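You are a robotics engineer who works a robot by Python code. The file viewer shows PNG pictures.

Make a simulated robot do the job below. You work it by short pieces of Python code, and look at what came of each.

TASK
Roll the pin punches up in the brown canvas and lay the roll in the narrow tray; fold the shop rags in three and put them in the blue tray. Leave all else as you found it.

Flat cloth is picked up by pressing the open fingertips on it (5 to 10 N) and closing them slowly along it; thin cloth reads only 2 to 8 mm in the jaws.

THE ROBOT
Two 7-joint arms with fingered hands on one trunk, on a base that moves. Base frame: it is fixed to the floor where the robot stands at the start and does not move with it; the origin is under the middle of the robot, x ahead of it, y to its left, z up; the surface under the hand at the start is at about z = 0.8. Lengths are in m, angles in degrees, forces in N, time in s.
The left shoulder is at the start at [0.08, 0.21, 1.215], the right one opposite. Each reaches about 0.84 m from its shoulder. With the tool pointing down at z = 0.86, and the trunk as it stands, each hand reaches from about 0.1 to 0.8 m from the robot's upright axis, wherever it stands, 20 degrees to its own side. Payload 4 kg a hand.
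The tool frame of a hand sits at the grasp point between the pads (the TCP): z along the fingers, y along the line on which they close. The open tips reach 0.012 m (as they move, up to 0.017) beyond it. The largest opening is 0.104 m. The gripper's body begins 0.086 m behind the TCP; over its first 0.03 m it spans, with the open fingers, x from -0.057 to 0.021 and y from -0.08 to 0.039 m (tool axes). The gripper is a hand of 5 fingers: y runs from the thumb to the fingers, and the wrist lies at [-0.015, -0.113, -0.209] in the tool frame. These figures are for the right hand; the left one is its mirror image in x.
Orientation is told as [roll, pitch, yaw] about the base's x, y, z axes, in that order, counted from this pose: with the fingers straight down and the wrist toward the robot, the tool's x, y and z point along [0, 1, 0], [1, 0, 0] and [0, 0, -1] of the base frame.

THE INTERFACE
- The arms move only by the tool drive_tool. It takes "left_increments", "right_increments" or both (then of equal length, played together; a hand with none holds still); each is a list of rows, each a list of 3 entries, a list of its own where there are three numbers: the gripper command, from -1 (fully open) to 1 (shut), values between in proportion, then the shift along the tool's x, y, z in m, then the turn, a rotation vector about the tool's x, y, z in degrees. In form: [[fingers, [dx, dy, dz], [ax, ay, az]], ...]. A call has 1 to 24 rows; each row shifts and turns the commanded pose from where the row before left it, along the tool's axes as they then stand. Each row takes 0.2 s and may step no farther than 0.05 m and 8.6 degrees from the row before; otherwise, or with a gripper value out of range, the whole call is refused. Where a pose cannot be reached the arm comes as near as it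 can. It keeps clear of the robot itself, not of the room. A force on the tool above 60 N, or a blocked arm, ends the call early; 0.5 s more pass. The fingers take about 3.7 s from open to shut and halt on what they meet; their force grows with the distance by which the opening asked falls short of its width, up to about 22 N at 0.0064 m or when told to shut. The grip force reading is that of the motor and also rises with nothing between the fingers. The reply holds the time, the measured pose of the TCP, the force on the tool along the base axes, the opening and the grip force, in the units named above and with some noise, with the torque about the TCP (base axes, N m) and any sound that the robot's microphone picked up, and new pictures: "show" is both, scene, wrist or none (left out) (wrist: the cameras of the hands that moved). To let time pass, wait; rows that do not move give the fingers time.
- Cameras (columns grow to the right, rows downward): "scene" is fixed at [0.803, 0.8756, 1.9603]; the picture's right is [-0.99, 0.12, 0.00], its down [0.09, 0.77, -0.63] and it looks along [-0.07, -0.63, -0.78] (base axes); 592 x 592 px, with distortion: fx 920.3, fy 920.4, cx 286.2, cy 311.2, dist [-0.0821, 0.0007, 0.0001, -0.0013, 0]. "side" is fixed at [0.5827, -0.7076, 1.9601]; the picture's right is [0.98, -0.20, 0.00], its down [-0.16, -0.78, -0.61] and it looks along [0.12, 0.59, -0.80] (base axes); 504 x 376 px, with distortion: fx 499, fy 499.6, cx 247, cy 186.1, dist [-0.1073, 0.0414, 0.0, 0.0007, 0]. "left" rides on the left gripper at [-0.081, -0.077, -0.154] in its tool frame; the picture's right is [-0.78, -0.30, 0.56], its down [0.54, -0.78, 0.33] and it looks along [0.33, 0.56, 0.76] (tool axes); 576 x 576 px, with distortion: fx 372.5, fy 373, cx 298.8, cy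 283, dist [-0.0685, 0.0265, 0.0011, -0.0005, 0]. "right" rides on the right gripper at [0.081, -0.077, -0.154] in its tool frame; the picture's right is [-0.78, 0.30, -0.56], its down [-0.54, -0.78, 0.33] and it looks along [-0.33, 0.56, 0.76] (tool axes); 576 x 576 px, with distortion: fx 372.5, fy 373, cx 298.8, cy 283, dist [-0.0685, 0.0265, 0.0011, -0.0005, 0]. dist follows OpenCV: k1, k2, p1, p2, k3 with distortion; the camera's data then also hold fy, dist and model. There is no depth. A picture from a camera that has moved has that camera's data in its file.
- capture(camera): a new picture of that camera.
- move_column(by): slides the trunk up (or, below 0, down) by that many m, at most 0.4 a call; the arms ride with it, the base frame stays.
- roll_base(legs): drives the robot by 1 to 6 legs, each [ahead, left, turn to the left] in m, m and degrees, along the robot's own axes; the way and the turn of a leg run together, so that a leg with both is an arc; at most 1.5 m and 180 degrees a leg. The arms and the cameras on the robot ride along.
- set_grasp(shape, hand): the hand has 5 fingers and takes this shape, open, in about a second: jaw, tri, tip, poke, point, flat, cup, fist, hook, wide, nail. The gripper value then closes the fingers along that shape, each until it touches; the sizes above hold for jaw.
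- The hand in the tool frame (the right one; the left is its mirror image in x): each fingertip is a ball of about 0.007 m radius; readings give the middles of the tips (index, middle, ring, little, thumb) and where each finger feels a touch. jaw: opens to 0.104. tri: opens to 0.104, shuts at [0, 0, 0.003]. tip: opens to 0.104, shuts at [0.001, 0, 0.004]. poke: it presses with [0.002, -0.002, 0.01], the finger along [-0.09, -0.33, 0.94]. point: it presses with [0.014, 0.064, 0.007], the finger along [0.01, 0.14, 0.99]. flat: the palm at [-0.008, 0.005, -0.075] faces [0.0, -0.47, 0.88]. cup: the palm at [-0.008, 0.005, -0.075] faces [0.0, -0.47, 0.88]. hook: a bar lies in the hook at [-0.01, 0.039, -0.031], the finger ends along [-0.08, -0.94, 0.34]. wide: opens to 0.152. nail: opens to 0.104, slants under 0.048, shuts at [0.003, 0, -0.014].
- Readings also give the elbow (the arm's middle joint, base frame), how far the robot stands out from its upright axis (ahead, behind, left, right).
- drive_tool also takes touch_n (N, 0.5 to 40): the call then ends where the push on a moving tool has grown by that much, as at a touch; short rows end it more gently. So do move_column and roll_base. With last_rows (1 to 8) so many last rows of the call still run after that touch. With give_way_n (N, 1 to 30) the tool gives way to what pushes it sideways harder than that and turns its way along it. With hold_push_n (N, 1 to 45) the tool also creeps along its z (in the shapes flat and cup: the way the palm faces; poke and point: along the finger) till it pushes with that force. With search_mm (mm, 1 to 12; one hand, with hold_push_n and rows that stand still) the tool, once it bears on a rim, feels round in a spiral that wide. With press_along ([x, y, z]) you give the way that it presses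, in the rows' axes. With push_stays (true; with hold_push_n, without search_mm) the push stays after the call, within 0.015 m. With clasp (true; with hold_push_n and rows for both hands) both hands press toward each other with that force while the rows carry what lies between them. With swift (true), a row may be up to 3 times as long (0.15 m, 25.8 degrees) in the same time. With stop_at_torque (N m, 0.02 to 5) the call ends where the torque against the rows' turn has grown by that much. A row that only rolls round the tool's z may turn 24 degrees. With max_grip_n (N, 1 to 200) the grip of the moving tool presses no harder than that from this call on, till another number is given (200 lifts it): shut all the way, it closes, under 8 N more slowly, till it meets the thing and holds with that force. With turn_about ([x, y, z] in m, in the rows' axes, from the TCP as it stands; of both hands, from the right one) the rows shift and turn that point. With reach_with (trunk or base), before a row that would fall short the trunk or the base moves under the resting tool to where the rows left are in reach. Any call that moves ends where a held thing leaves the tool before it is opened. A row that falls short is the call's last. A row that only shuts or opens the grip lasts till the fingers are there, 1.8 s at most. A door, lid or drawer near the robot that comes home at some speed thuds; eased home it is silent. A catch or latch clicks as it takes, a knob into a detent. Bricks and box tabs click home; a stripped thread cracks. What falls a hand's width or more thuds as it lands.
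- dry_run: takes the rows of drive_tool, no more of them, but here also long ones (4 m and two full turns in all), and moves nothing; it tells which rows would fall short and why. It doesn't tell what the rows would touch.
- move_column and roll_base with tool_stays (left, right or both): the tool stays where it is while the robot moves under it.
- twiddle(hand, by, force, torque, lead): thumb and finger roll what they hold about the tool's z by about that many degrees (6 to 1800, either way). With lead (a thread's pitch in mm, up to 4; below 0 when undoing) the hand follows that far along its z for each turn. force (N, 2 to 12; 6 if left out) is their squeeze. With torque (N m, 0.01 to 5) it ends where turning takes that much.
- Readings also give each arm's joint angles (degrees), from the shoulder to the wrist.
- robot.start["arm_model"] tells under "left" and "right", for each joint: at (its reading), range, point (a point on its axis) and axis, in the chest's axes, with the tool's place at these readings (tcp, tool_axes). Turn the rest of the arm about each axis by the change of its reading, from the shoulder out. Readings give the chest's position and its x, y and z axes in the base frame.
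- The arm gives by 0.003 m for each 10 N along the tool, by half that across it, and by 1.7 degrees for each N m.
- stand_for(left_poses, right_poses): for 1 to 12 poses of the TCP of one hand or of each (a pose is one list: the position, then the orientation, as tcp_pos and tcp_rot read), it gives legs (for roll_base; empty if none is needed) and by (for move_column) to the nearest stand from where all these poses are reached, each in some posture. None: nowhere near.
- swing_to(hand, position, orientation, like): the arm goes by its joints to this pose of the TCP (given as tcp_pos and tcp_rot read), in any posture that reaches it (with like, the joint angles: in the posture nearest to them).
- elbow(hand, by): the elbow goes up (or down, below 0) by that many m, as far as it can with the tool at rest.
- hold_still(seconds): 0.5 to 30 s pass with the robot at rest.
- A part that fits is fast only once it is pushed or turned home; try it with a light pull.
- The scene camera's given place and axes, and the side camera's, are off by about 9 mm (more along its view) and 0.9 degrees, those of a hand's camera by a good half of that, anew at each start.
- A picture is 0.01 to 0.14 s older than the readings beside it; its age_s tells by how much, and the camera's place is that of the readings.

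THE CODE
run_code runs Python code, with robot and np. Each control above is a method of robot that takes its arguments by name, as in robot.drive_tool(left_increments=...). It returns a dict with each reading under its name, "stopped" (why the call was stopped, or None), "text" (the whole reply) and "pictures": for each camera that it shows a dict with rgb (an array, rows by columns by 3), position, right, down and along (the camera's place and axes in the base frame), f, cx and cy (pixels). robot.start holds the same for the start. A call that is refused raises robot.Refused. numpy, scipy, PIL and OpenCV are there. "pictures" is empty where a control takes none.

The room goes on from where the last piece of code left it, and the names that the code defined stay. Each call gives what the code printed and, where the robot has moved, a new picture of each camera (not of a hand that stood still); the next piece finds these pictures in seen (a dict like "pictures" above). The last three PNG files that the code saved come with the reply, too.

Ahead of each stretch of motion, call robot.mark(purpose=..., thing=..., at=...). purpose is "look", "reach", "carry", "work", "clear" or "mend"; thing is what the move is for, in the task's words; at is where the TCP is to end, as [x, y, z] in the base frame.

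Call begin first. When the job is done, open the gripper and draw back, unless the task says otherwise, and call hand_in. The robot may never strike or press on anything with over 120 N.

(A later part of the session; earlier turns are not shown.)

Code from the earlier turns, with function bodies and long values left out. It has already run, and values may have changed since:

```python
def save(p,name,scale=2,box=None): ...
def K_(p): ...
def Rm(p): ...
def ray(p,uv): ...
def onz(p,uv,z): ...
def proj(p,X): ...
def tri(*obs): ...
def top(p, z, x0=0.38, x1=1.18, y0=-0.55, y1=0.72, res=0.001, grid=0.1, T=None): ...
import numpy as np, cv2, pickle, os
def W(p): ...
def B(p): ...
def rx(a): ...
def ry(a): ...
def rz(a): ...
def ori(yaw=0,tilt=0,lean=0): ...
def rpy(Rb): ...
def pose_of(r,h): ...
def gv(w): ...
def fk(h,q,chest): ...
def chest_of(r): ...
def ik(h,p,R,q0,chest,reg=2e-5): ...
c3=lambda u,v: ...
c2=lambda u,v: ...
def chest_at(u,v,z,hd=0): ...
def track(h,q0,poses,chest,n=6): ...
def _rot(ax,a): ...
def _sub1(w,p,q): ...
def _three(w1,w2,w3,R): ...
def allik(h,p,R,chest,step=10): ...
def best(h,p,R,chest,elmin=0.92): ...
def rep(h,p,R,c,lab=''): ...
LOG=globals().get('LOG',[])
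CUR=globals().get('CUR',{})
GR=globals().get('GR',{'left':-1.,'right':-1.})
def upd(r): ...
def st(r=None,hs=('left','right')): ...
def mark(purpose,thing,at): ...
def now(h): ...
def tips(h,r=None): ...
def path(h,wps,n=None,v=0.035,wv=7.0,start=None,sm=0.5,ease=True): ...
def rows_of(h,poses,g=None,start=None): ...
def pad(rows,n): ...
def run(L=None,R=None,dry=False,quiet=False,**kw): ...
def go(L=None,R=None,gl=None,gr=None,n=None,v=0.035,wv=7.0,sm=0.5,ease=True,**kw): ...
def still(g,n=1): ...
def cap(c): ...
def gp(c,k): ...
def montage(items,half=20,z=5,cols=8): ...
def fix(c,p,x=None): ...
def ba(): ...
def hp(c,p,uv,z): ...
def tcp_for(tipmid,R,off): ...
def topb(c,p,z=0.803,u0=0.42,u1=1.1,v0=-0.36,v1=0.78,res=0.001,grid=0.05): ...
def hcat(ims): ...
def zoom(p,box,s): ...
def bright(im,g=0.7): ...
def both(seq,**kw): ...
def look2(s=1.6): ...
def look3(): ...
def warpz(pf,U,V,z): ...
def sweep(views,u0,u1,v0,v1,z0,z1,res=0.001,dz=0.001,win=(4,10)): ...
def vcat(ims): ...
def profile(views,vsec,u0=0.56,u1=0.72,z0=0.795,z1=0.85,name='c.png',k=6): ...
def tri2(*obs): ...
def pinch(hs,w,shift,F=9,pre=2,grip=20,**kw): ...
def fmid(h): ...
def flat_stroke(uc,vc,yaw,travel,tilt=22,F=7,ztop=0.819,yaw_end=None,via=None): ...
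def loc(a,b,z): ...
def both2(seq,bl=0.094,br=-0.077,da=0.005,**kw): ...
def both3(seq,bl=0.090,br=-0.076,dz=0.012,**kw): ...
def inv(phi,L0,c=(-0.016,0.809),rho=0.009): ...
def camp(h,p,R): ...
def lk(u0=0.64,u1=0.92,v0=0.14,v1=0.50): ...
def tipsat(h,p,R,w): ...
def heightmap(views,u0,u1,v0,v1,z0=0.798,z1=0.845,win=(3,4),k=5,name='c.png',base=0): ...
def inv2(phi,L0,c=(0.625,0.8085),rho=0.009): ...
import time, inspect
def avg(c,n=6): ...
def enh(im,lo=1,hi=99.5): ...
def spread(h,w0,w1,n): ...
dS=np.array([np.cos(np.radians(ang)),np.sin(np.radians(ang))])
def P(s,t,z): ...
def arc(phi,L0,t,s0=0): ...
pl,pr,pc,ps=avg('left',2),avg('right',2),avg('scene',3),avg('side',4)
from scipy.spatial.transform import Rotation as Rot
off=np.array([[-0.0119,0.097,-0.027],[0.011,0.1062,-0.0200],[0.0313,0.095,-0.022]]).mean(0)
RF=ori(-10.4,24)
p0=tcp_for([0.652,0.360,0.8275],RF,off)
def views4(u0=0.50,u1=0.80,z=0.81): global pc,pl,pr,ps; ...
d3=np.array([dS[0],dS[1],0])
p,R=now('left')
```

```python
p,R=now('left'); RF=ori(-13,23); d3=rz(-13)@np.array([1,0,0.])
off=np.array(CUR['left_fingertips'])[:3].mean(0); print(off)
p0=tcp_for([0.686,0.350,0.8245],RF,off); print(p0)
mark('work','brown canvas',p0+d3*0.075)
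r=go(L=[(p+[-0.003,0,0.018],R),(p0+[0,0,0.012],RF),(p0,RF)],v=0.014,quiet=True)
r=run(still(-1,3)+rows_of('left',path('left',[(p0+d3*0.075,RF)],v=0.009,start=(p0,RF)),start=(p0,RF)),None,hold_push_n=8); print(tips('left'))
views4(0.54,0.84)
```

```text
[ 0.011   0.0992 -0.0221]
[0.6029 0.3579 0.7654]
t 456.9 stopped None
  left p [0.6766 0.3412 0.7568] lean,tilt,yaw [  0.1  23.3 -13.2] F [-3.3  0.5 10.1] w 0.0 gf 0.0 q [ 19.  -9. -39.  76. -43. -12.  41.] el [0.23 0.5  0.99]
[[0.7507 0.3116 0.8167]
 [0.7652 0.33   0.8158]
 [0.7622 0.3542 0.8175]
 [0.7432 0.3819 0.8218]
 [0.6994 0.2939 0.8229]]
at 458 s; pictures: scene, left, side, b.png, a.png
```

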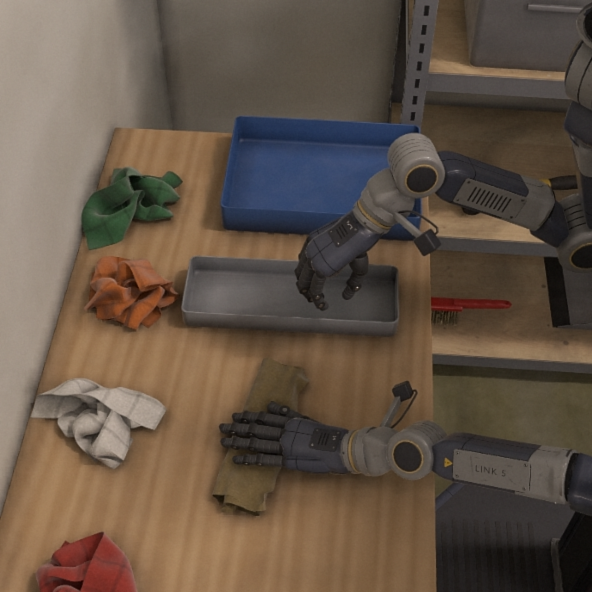

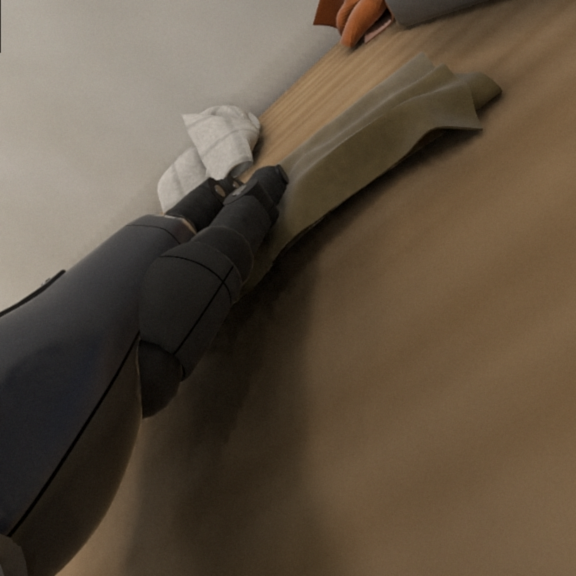

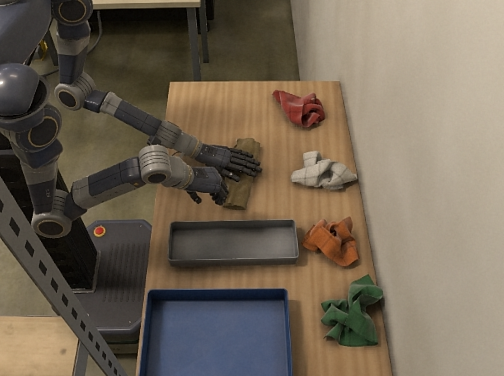

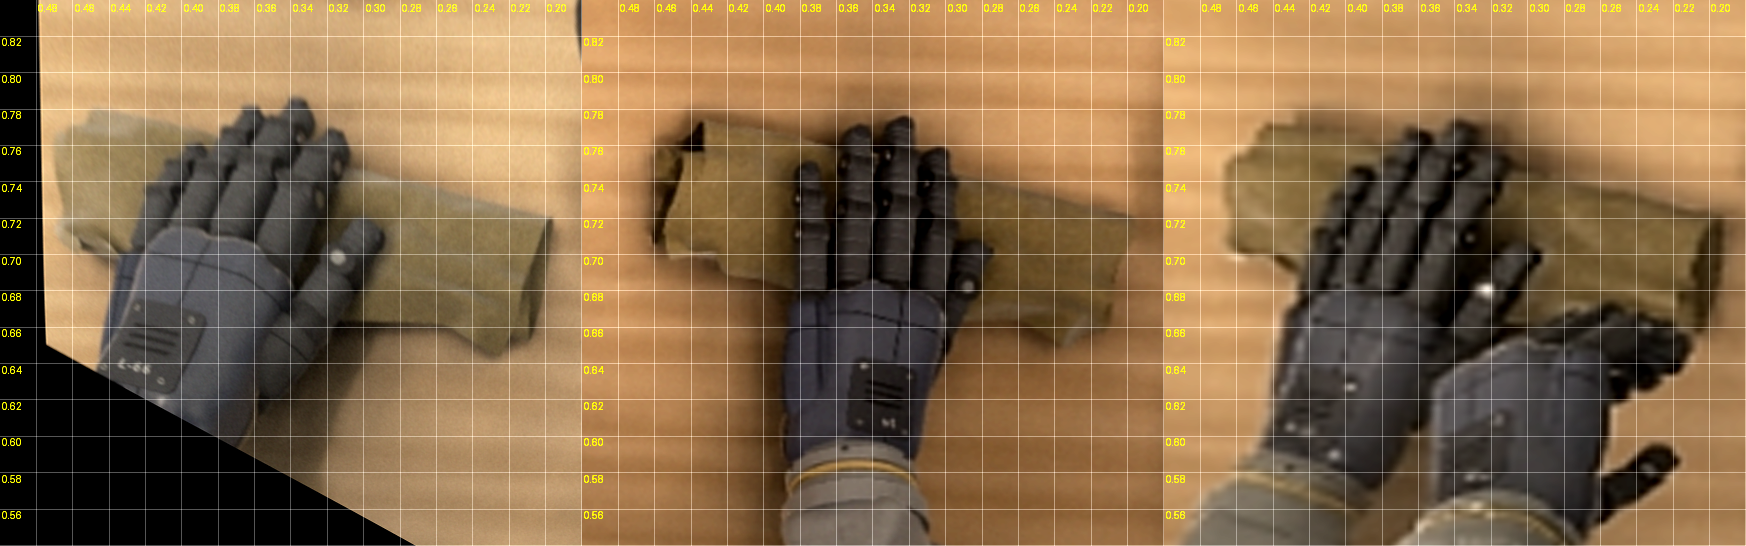

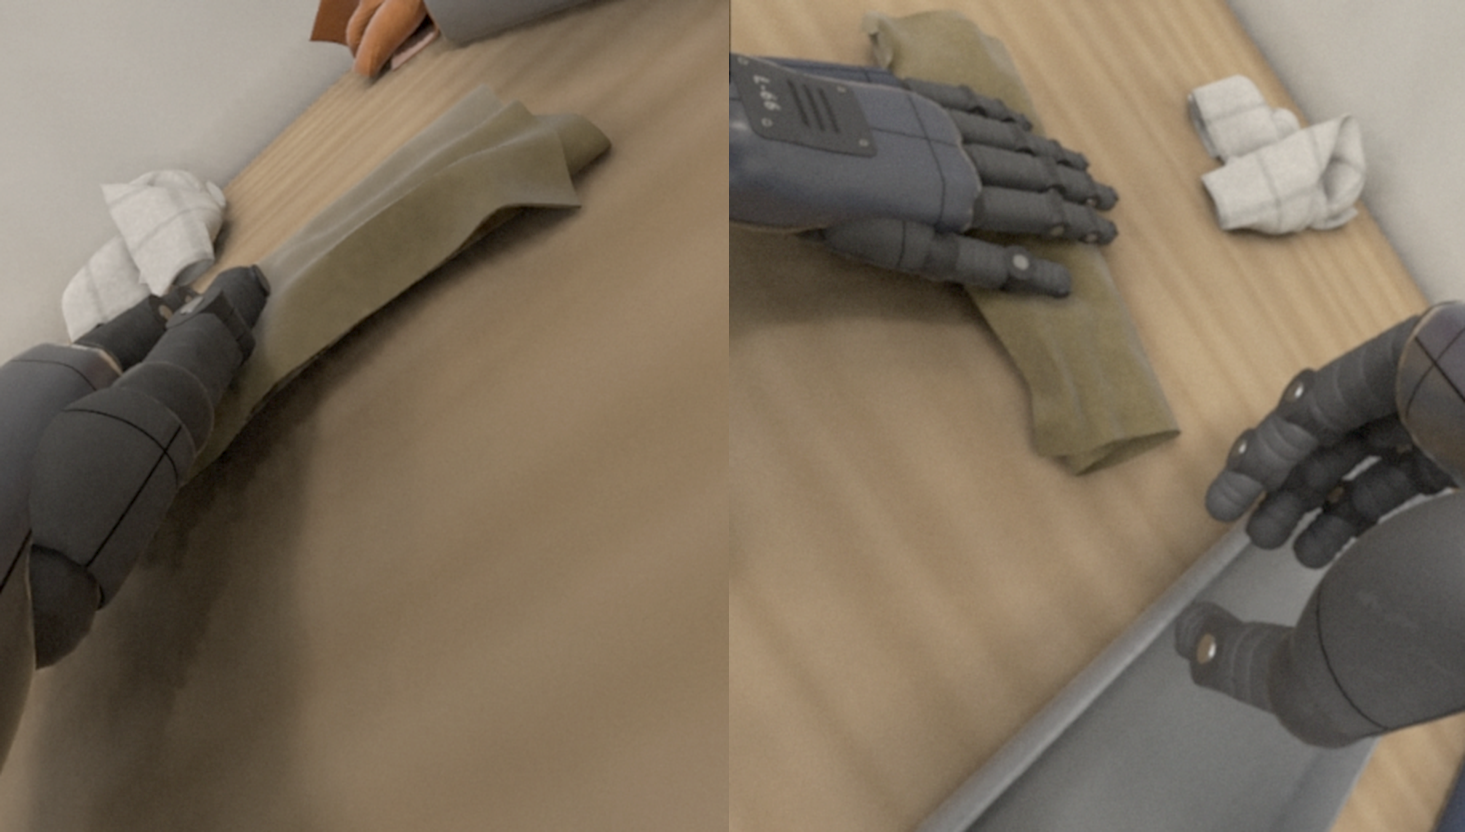

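```python
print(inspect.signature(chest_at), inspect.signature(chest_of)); c0=chest_of(CUR); print(c0)
def pair(C,th,z,sep=0.2,toe=(8,24)):
    t=np.array([-np.sin(np.radians(th)),np.cos(np.radians(th))])
    return (np.r_[np.array(C)+t*sep/2,z],ori(th-toe[0],0)),(np.r_[np.array(C)-t*sep/2,z],ori(th+toe[1],0))
for C,th,z in [((0.73,0.33),-13,0.815),((0.71,0.27),-45,0.89),((0.69,0.16),-75,0.89),((0.683,0.078),-90,0.89),((0.683,0.078),-90,0.835)]:
    a,b=pair(C,th,z); rep('left',a[0],a[1],c0,str(th)); rep('right',b[0],b[1],c0,str(th))
pc,ps=avg('scene',3),avg('side',3)
hcat([enh(topb(c,p,0.84,0.48,0.90,-0.04,0.20,0.0005,0.02)) for c,p in (('scene',pc),('side',ps))]).save('c.png')
```

```text
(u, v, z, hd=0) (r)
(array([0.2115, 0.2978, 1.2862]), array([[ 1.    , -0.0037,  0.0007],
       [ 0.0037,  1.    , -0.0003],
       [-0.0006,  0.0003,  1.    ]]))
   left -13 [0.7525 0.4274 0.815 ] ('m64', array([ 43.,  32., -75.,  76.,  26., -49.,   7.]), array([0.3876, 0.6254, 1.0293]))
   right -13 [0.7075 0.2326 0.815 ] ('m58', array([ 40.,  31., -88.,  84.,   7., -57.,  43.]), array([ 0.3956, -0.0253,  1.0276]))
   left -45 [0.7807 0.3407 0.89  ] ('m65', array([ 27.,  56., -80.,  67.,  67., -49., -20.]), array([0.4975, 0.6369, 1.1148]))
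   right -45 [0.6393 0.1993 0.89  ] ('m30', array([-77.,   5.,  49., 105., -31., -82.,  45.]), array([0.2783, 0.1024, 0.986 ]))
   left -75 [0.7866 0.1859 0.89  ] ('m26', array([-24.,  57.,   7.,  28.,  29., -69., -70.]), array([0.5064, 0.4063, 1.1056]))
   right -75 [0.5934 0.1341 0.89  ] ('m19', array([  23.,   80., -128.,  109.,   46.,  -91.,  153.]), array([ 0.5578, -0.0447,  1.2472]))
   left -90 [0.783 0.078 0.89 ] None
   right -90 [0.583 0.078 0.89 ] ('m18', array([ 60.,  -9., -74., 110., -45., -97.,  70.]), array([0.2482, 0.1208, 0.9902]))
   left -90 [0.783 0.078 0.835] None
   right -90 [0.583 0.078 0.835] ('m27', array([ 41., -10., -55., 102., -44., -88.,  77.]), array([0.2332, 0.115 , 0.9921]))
at 458 s; pictures: c.png
```

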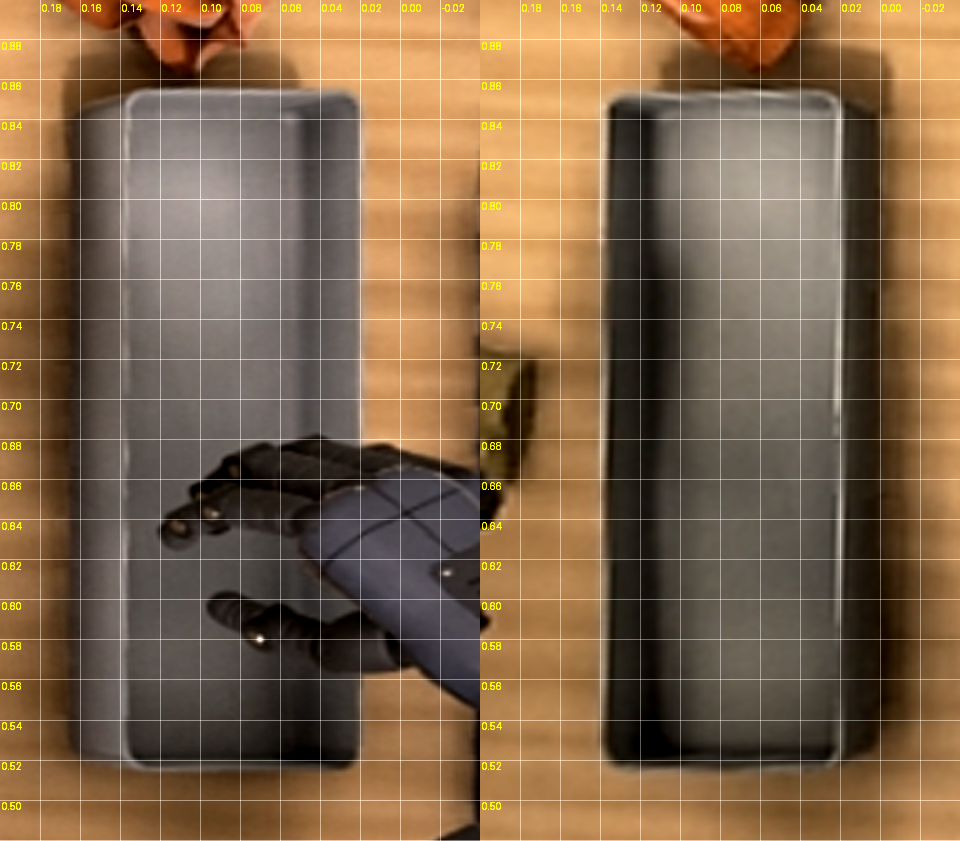

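```python
res=[]
for hd in (-25,-35,-45):
  for u in (0.18,0.24):
    for v in (0.22,0.30,0.38):
        c=chest_at(u,v,1.286,hd); m=[]
        for z in (0.89,0.835):
            a,b=pair((0.685,0.079),-90,z,0.19)
            for h,(p,R) in (('left',a),('right',b)):
                s=best(h,p,R,c); m.append(-1 if s is None else round(s[0]))
        a,b=pair((0.73,0.33),-13,0.815)
        for h,(p,R) in (('left',a),('right',b)):
            s=best(h,p,R,c); m.append(-1 if s is None else round(s[0]))
        print(hd,u,v,m)
```

```text
-25 0.18 0.22 [42, 26, 32, 28, 49, 39]
-25 0.18 0.3 [25, 27, 8, 29, 55, 49]
-25 0.18 0.38 [-1, 29, -1, 31, 59, 54]
-25 0.24 0.22 [58, 21, 53, 21, 52, 57]
-25 0.24 0.3 [49, 22, 39, 25, 50, 64]
-25 0.24 0.38 [27, 26, 12, 33, 50, 66]
-35 0.18 0.22 [54, 27, 46, 32, 44, 23]
-35 0.18 0.3 [43, 29, 32, 33, 52, 35]
-35 0.18 0.38 [21, 32, -1, 36, 56, 40]
-35 0.24 0.22 [53, 25, 56, 27, 51, 47]
-35 0.24 0.3 [60, 26, 53, 28, 46, 56]
-35 0.24 0.38 [45, 28, 35, 32, 46, 60]
-45 0.18 0.22 [44, 31, 47, 34, 44, -1]
-45 0.18 0.3 [54, 34, 46, 35, 54, 17]
-45 0.18 0.38 [40, 37, 29, 39, 52, 23]
-45 0.24 0.22 [38, 29, 41, 28, 50, 36]
-45 0.24 0.3 [51, 30, 55, 30, 45, 45]
-45 0.24 0.38 [57, 33, 49, 34, 43, 49]
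at 458 s; pictures: none, as the robot has not moved
```

```python
p,R=now('left')
mark('reach','roll',[0.745,0.45,0.87])
RL=ori(-21,0); RR=ori(11,0)
r=go(L=[(p+[0,0,0.03],R),([0.71,0.41,0.85],ori(-17,12)),([0.745,0.445,0.885],RL)],R=[([0.685,0.20,0.885],RR)],gr=gv(0.03),v=0.03)
upd(robot.set_grasp(shape='jaw',hand='left')); GR['left']=-1
pl,pr,pc,ps=avg('left',3),avg('right',3),avg('scene',3),avg('side',4)
hcat([enh(topb(c,p,0.815,0.62,0.82,0.17,0.49,0.00036,0.02)) for c,p in (('left',pl),('right',pr))]).save('a.png')
hcat([enh(topb(c,p,0.815,0.62,0.82,0.17,0.49,0.00036,0.02)) for c,p in (('scene',pc),('side',ps))]).save('b.png')
hcat([bright(zoom(pl,(120,0,576,576),1.6)),bright(zoom(pr,(0,0,460,576),1.6))]).save('c.png')
```

```text
t 459.8 stopped None
  left p [0.7453 0.4459 0.8783] lean,tilt,yaw [ -0.2  -1.  -20.6] F [0.3 1.8 0. ] w 0.0961 gf 0.0 q [  9.  18. -14.  87.  14. -70. -16.] el [0.36 0.53 1.  ]
  right p [0.6852 0.201  0.8854] lean,tilt,yaw [ 0.1 -0.4 11. ] F [2.7 0.4 1.7] w 0.0305 gf 0.1 q [-51.   8.  40. 101.  -5. -71.  -1.] el [0.3  0.12 0.99]
at 467 s; pictures: scene, right, left, side, a.png, b.png, c.png
```

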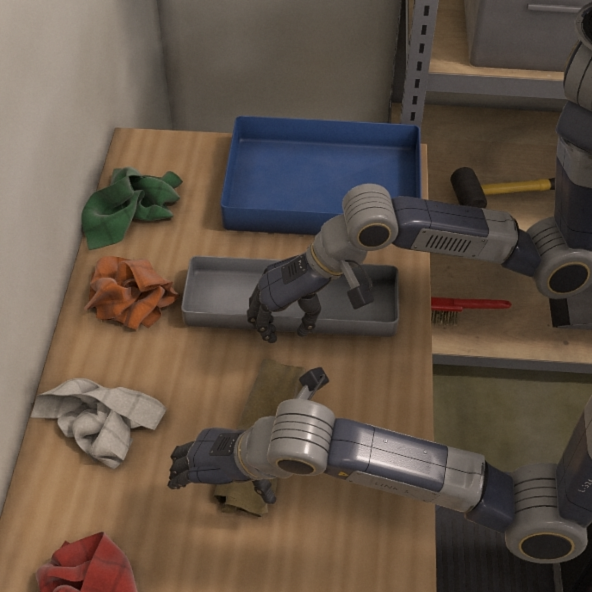

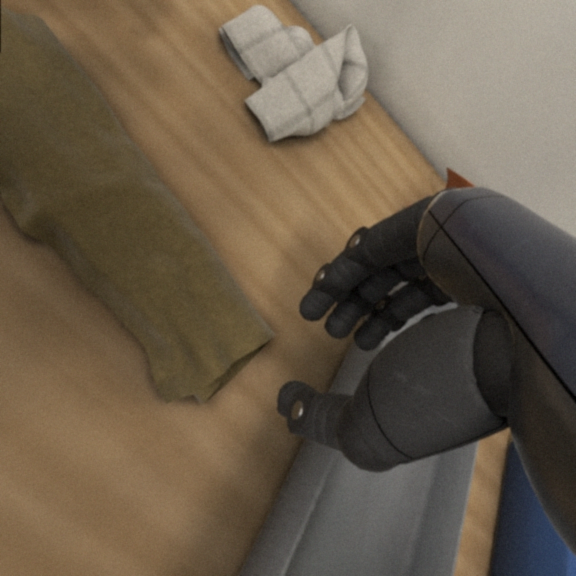

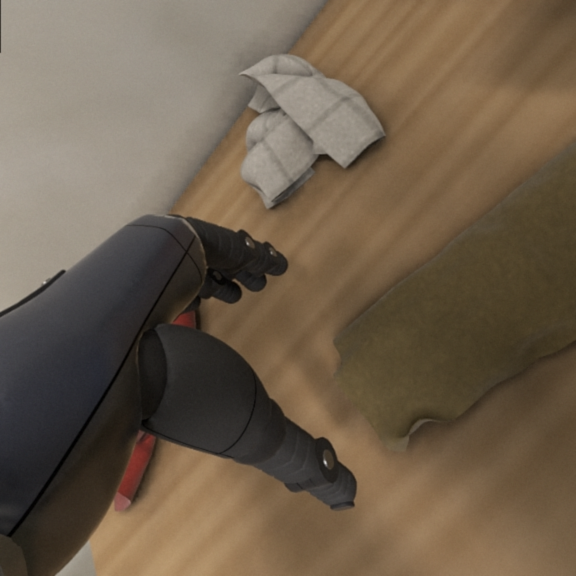

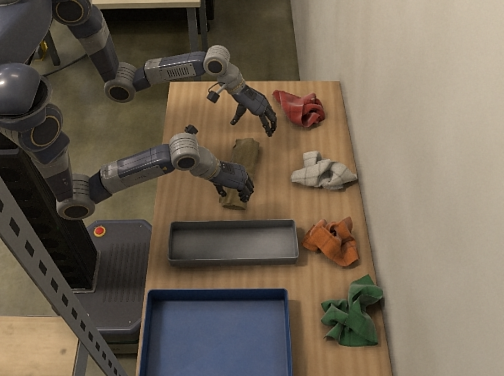

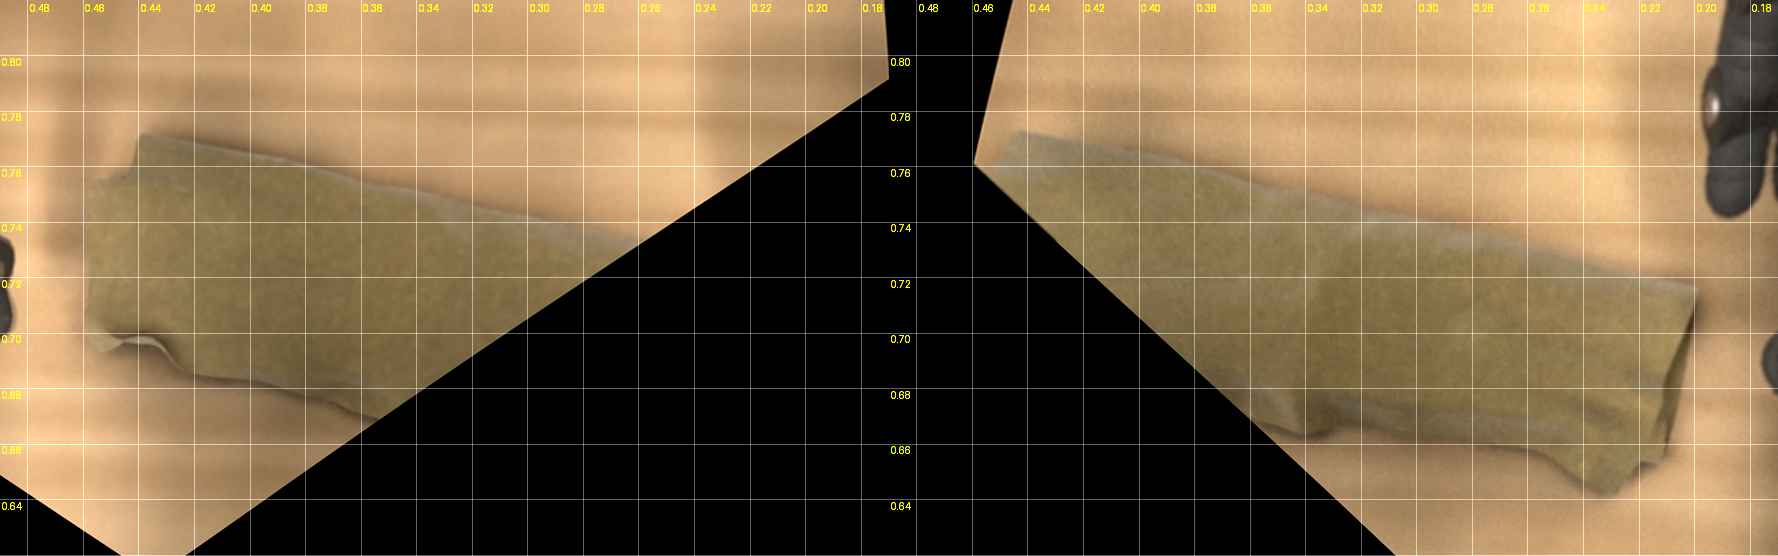

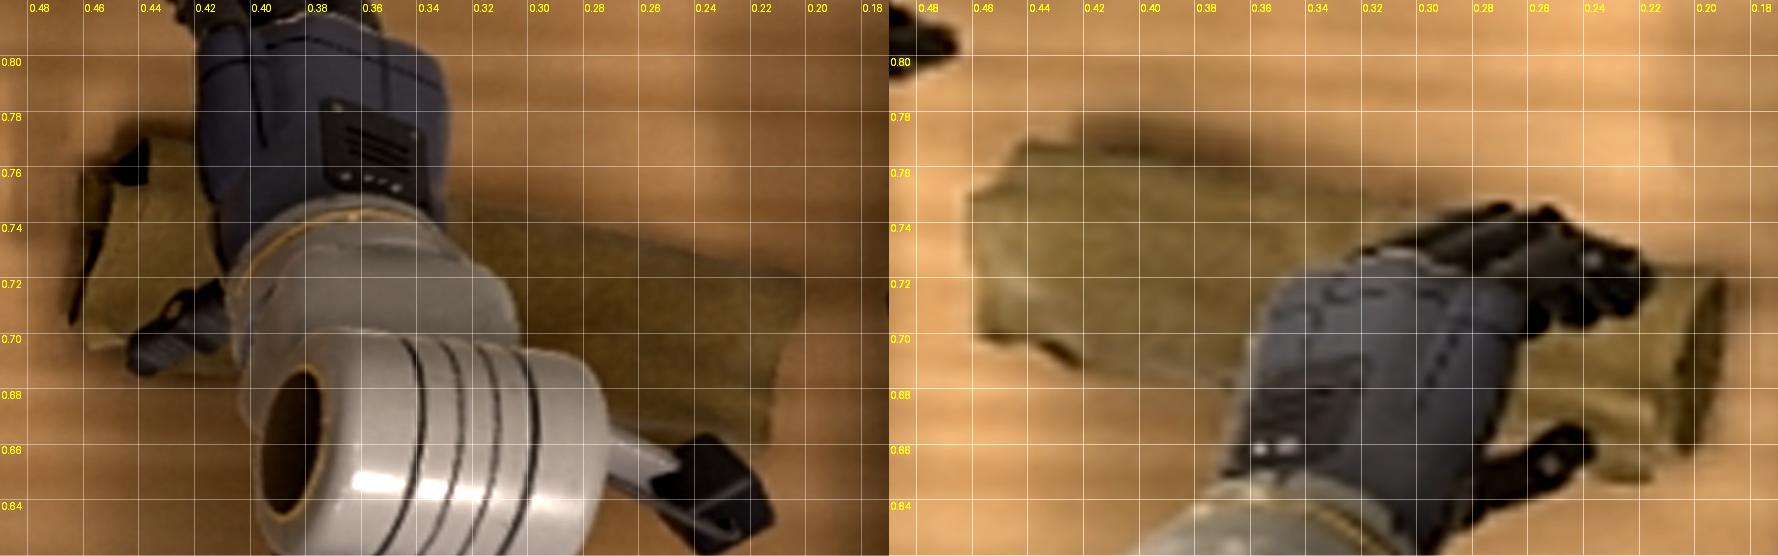

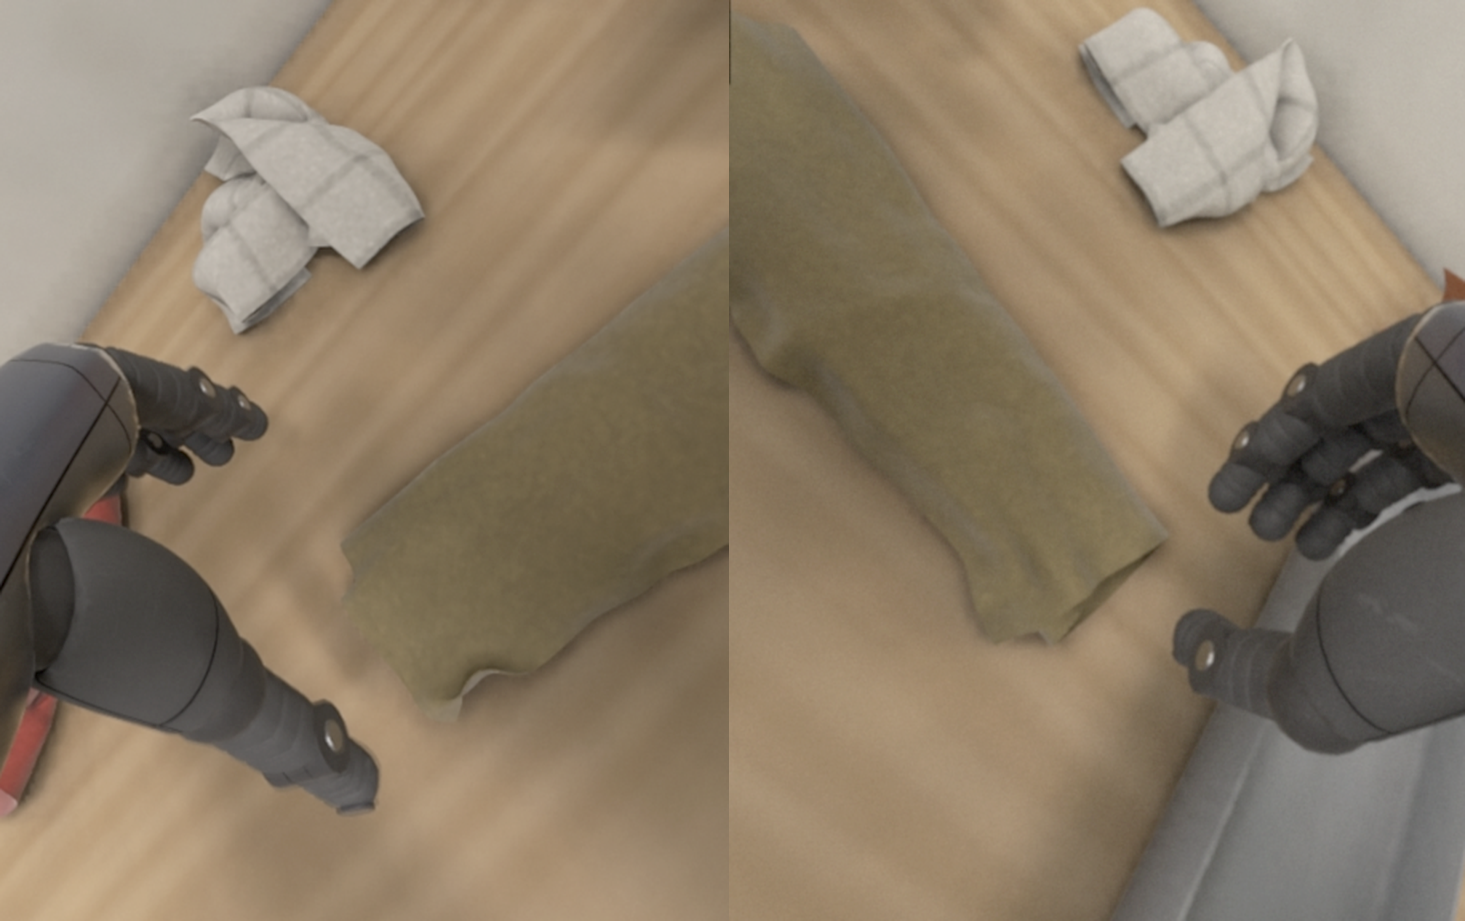

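```python
RL=ori(-21,0); RR=ori(7,0)
pL=np.array([0.7365,0.436,0.8165]); pR=np.array([0.691,0.229,0.8165])
print(camp('left',pL,RL),camp('right',pR,RR))
mark('reach','roll',pL)
r=go(L=[(pL+[0.002,0.002,0.03],RL),(pL,RL)],R=[(pR+[0,-0.003,0.03],RR),(pR,RR)],gl=gv(0.036),gr=gv(0.036),v=0.008,dry=True)
n=8
Lp=path('left',[(pL+[0.002,0.002,0.032],RL)],n=n,ease=False)+path('left',[(pL,RL)],n=4,start=(pL+[0.002,0.002,0.032],RL))
Rp=path('right',[(pR+[0,-0.002,0.032],RR)],n=n,ease=False)+path('right',[(pR,RR)],n=4,start=(pR+[0,-0.002,0.032],RR))
r=run(rows_of('left',Lp,g=gv(0.036)),rows_of('right',Rp,g=gv(0.036)))
print(tips('left'),tips('right'))
look2()
```

```text
[0.6356 0.388  0.9705] [0.6047 0.3    0.9705]
DRY: every row is in reach
left fingertips at the last pose, as now bent (base frame): [[0.851, 0.258, 0.814], [0.86, 0.272, 0.813], [0.869, 0.286, 0.817], [0.875, 0.3, 0.836], [0.753, 0.325, 0.816]]
right fingertips at the last pose, as now bent (base frame): [[0.744, 0.104, 0.813], [0.743, 0.087, 0.814], [0.743, 0.07, 0.817], [0.743, 0.055, 0.829], [0.698, 0.101, 0.814]]
t 470.5 stopped None
  left p [0.7368 0.4362 0.8167] lean,tilt,yaw [  0.2   0.1 -21.1] F [-0.3  0.7  1.5] w 0.0359 gf 0.1 q [  8.  13. -15.  81.  14. -58. -18.] el [0.34 0.52 0.99]
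  right p [0.6915 0.2286 0.8167] lean,tilt,yaw [-0.   0.2  6.7] F [3.4 0.3 1.6] w 0.0359 gf 0.1 q [-55.   7.  38.  88. -12. -57.  13.] el [0.29 0.11 0.99]
[[0.7575 0.4222 0.8128]
 [0.7651 0.4378 0.8133]
 [0.7713 0.4536 0.8164]
 [0.7781 0.4645 0.8285]
 [0.712  0.445  0.814 ]] [[0.7147 0.2382 0.8128]
 [0.718  0.2205 0.8136]
 [0.7207 0.2033 0.8169]
 [0.723  0.1888 0.8288]
 [0.6662 0.2264 0.8131]]
at 471 s; pictures: scene, right, left, side, a.png
```

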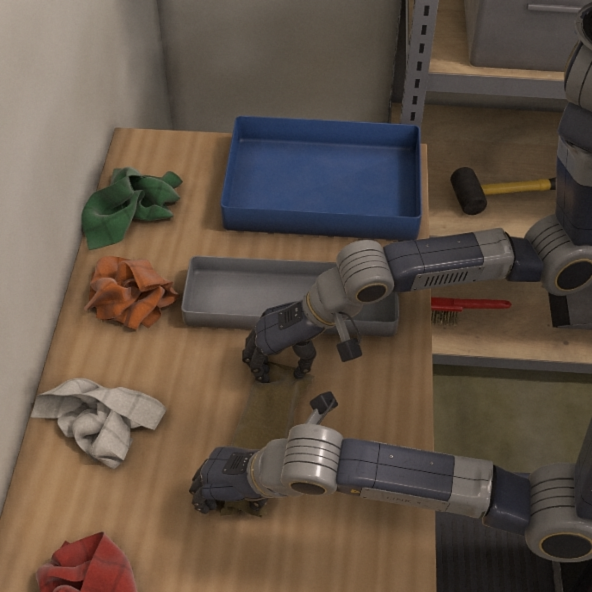

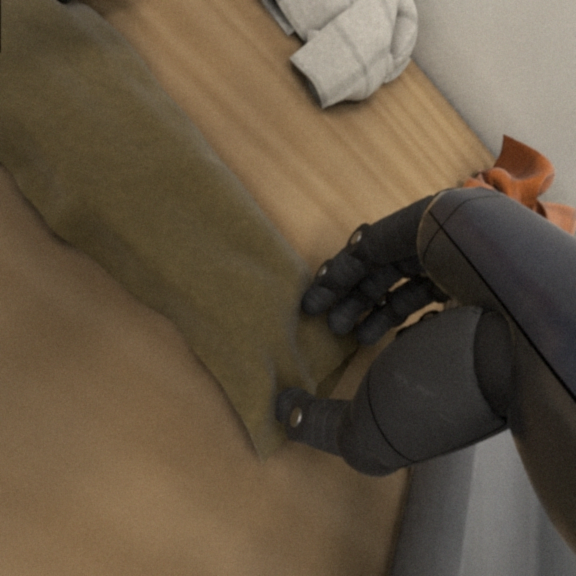

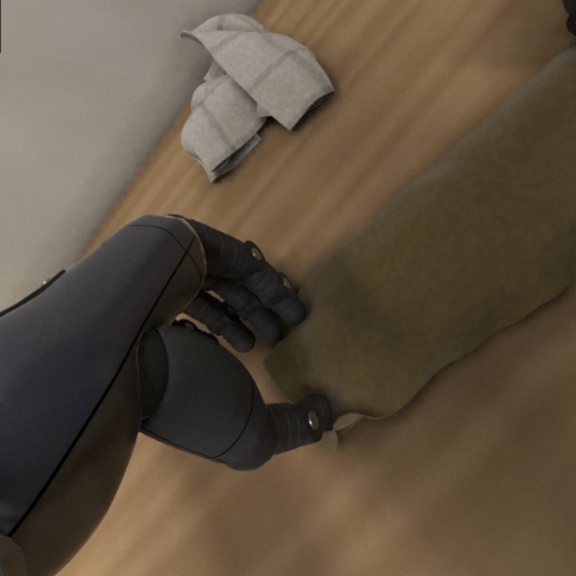

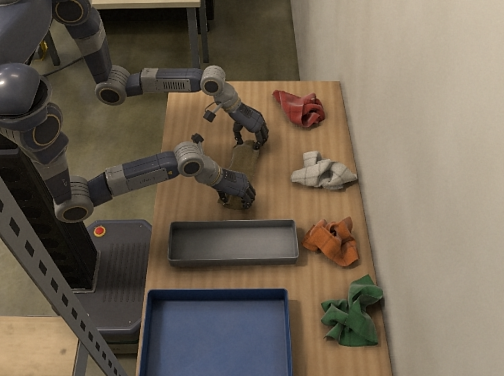

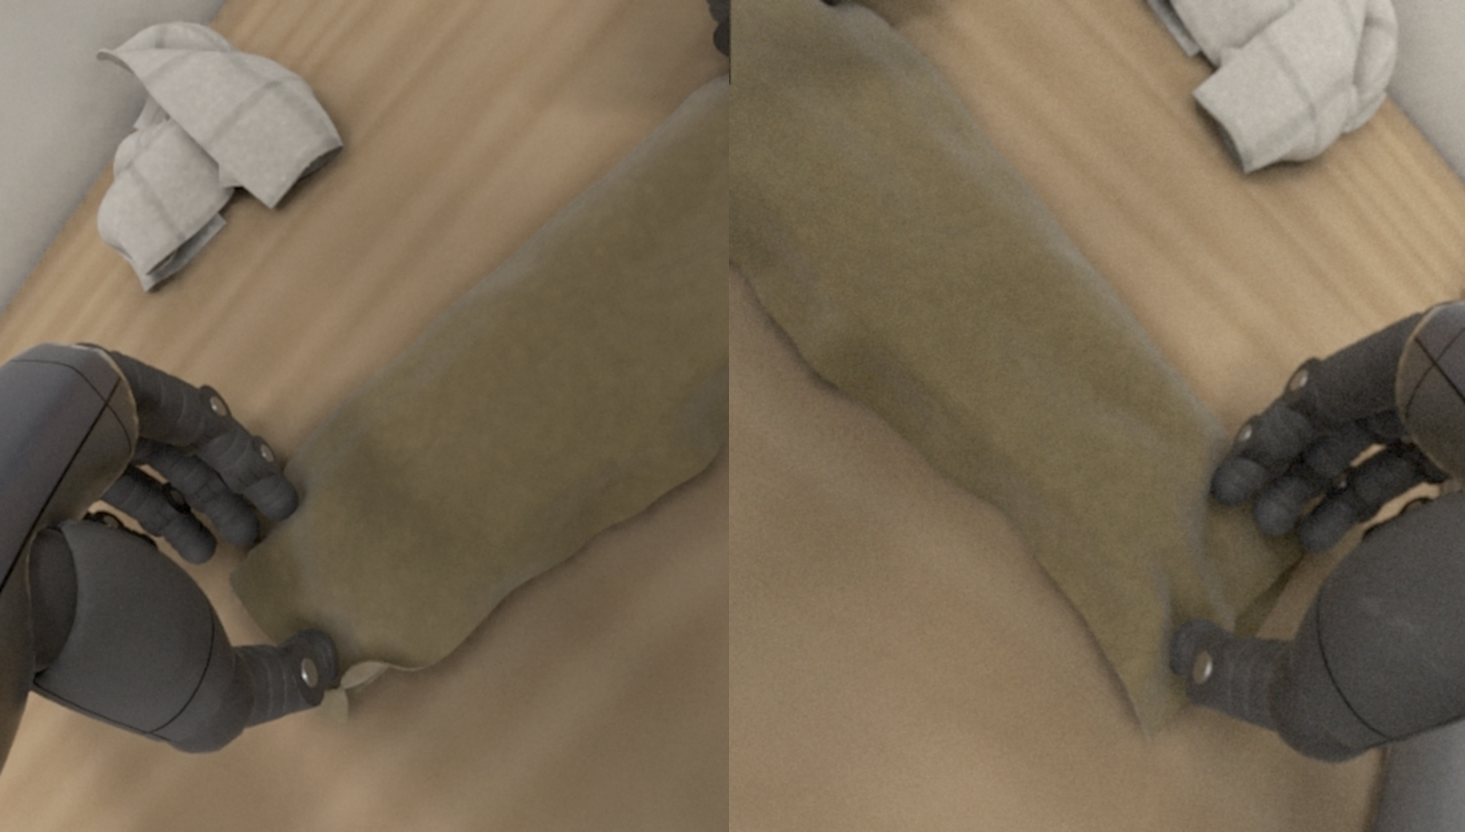

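```python
mark('work','roll',pL)
r=run(still(gv(0.036),3),still(gv(0.036),3),hold_push_n=10); print(tips('left'),tips('right'))
a=avg('left',2); b=avg('right',2)
hcat([enh(zoom(a,(220,250,420,470),4)),enh(zoom(b,(200,250,400,470),4))]).save('b.png')
```

```text
t 471.4 stopped None
  left p [0.7369 0.436  0.8132] lean,tilt,yaw [  0.2   0.2 -21.1] F [-1.4  1.1  8.6] w 0.0362 gf 0.1 q [  8.  13. -15.  80.  14. -57. -19.] el [0.34 0.52 0.99]
  right p [0.6916 0.2291 0.8135] lean,tilt,yaw [0.1 0.5 6.7] F [3.3 1.2 8.3] w 0.0367 gf 0.0 q [-55.   7.  37.  88. -12. -56.  13.] el [0.29 0.11 0.99]
[[0.7577 0.422  0.8094]
 [0.7653 0.4376 0.8098]
 [0.7715 0.4534 0.813 ]
 [0.7782 0.4644 0.825 ]
 [0.7121 0.4448 0.8104]] [[0.7148 0.2387 0.8097]
 [0.7167 0.2207 0.8106]
 [0.7208 0.2037 0.8138]
 [0.7231 0.1892 0.8257]
 [0.6664 0.2268 0.8098]]
at 472 s; pictures: scene, right, left, side, b.png
```

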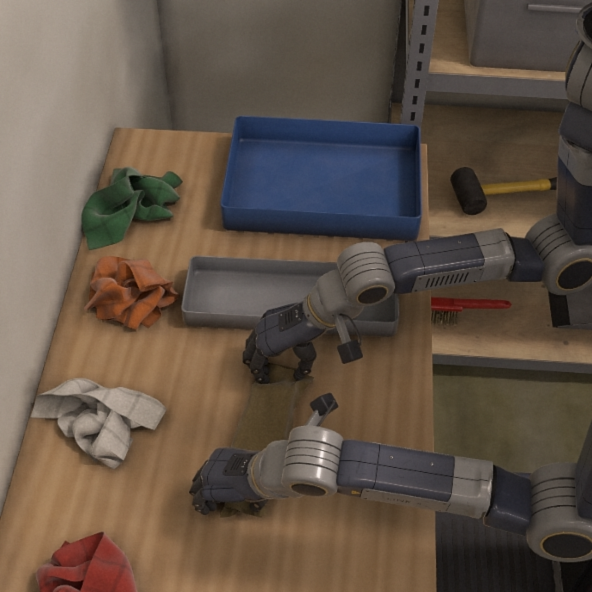

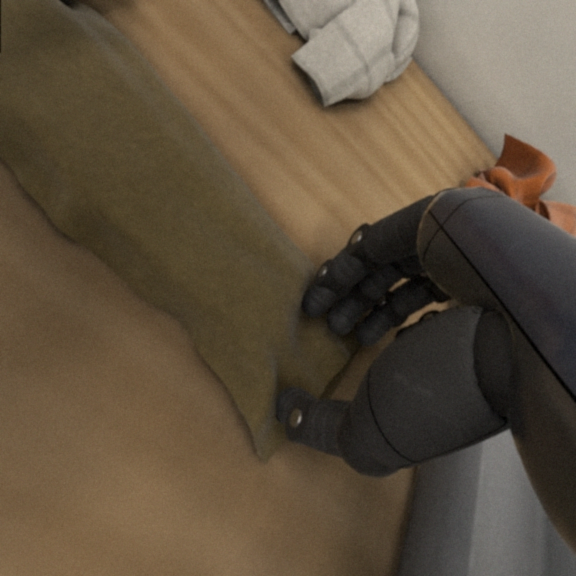

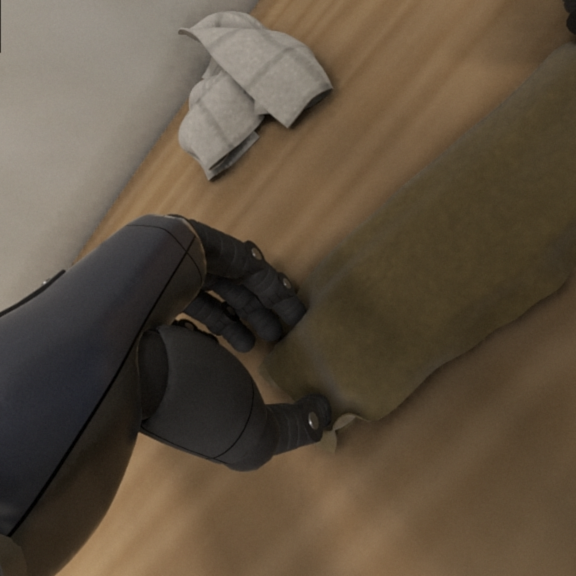

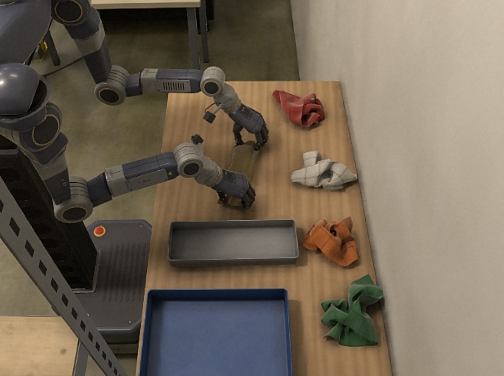

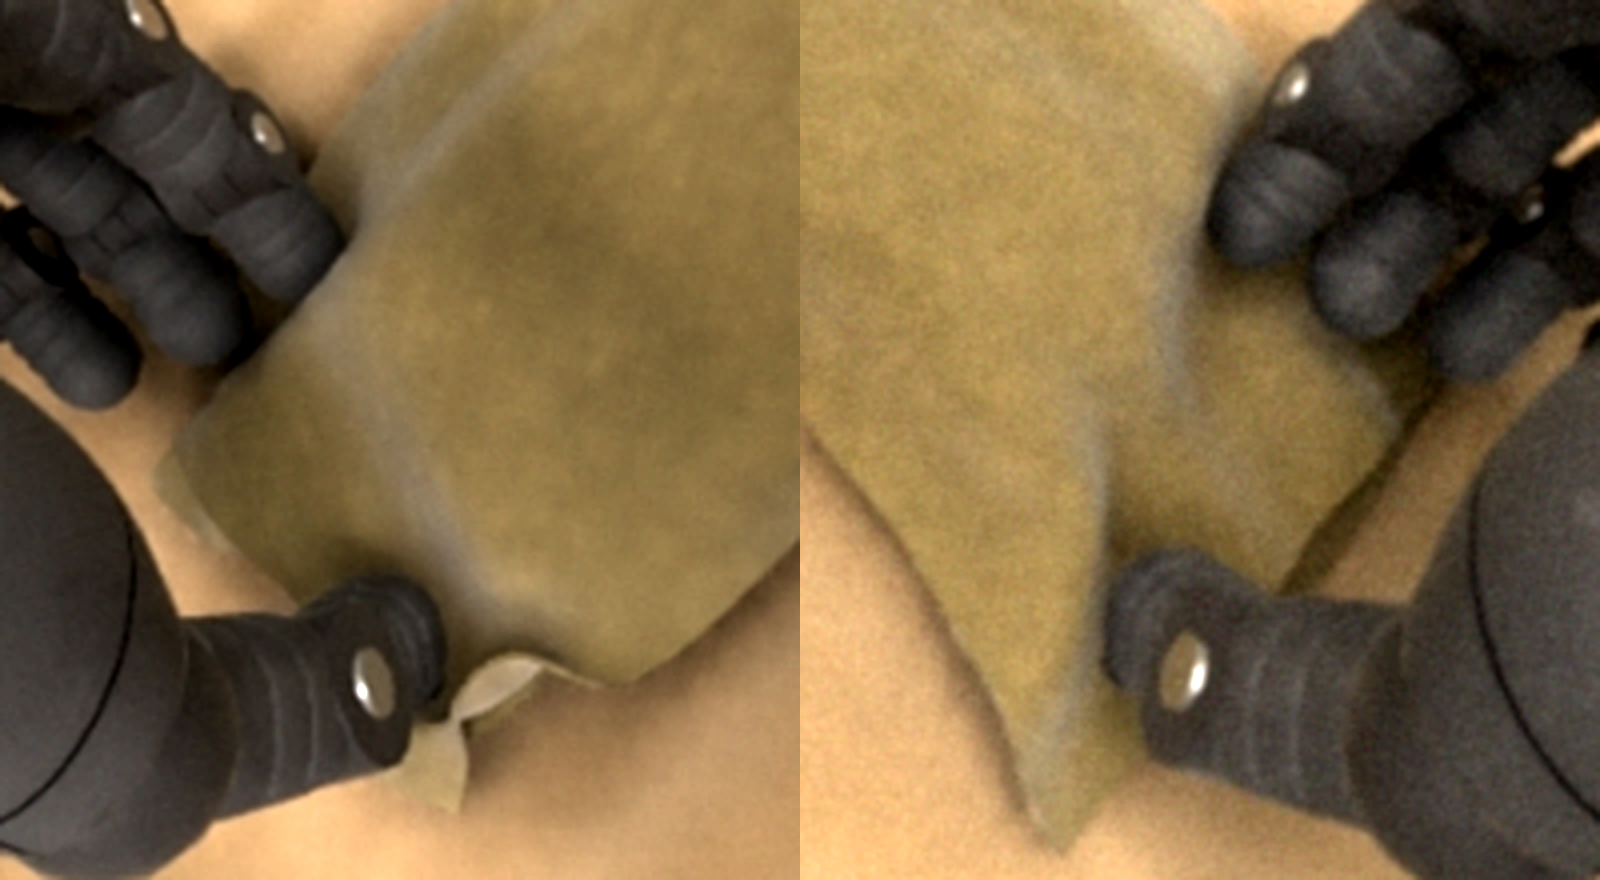

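```python
rows=[[gv(0.036*(1-i/5)) if i<5 else 1.0,[0,0,0],[0,0,0]] for i in range(1,6)]
r=run(still(1,4),still(1,4),hold_push_n=10,max_grip_n=200); print(tips('left'),tips('right'))
a=avg('left',2); b=avg('right',2)
hcat([enh(zoom(a,(220,230,460,470),3.6)),enh(zoom(b,(160,230,400,470),3.6))]).save('b.png')
hcat([enh(zoom(avg('scene',2),(170,330,350,540),4.0)),enh(zoom(avg('side',3),(195,120,300,225),8))]).save('c.png')
```

```text
t 474.7 stopped None
  left p [0.7369 0.4352 0.8137] lean,tilt,yaw [  0.2   0.4 -21.1] F [-1.9  0.2  9. ] w 0.0 gf 21.9 q [  8.  13. -15.  80.  14. -56. -18.] el [0.34 0.52 0.99]
  right p [0.6922 0.2308 0.8147] lean,tilt,yaw [0.2 0.6 6.8] F [ 2.2  3.7 11.2] w 0.0 gf 22.7 q [-55.   7.  37.  88. -12. -56.  13.] el [0.29 0.11 0.99]
[[0.742  0.4281 0.8084]
 [0.7463 0.4454 0.8087]
 [0.7457 0.4616 0.8123]
 [0.7542 0.473  0.8269]
 [0.7278 0.44   0.8095]] [[0.6969 0.2363 0.8087]
 [0.6957 0.2186 0.8092]
 [0.6942 0.2023 0.8144]
 [0.6986 0.1888 0.8267]
 [0.6829 0.2294 0.8106]]
at 480 s; pictures: scene, right, left, side, b.png, c.png
```

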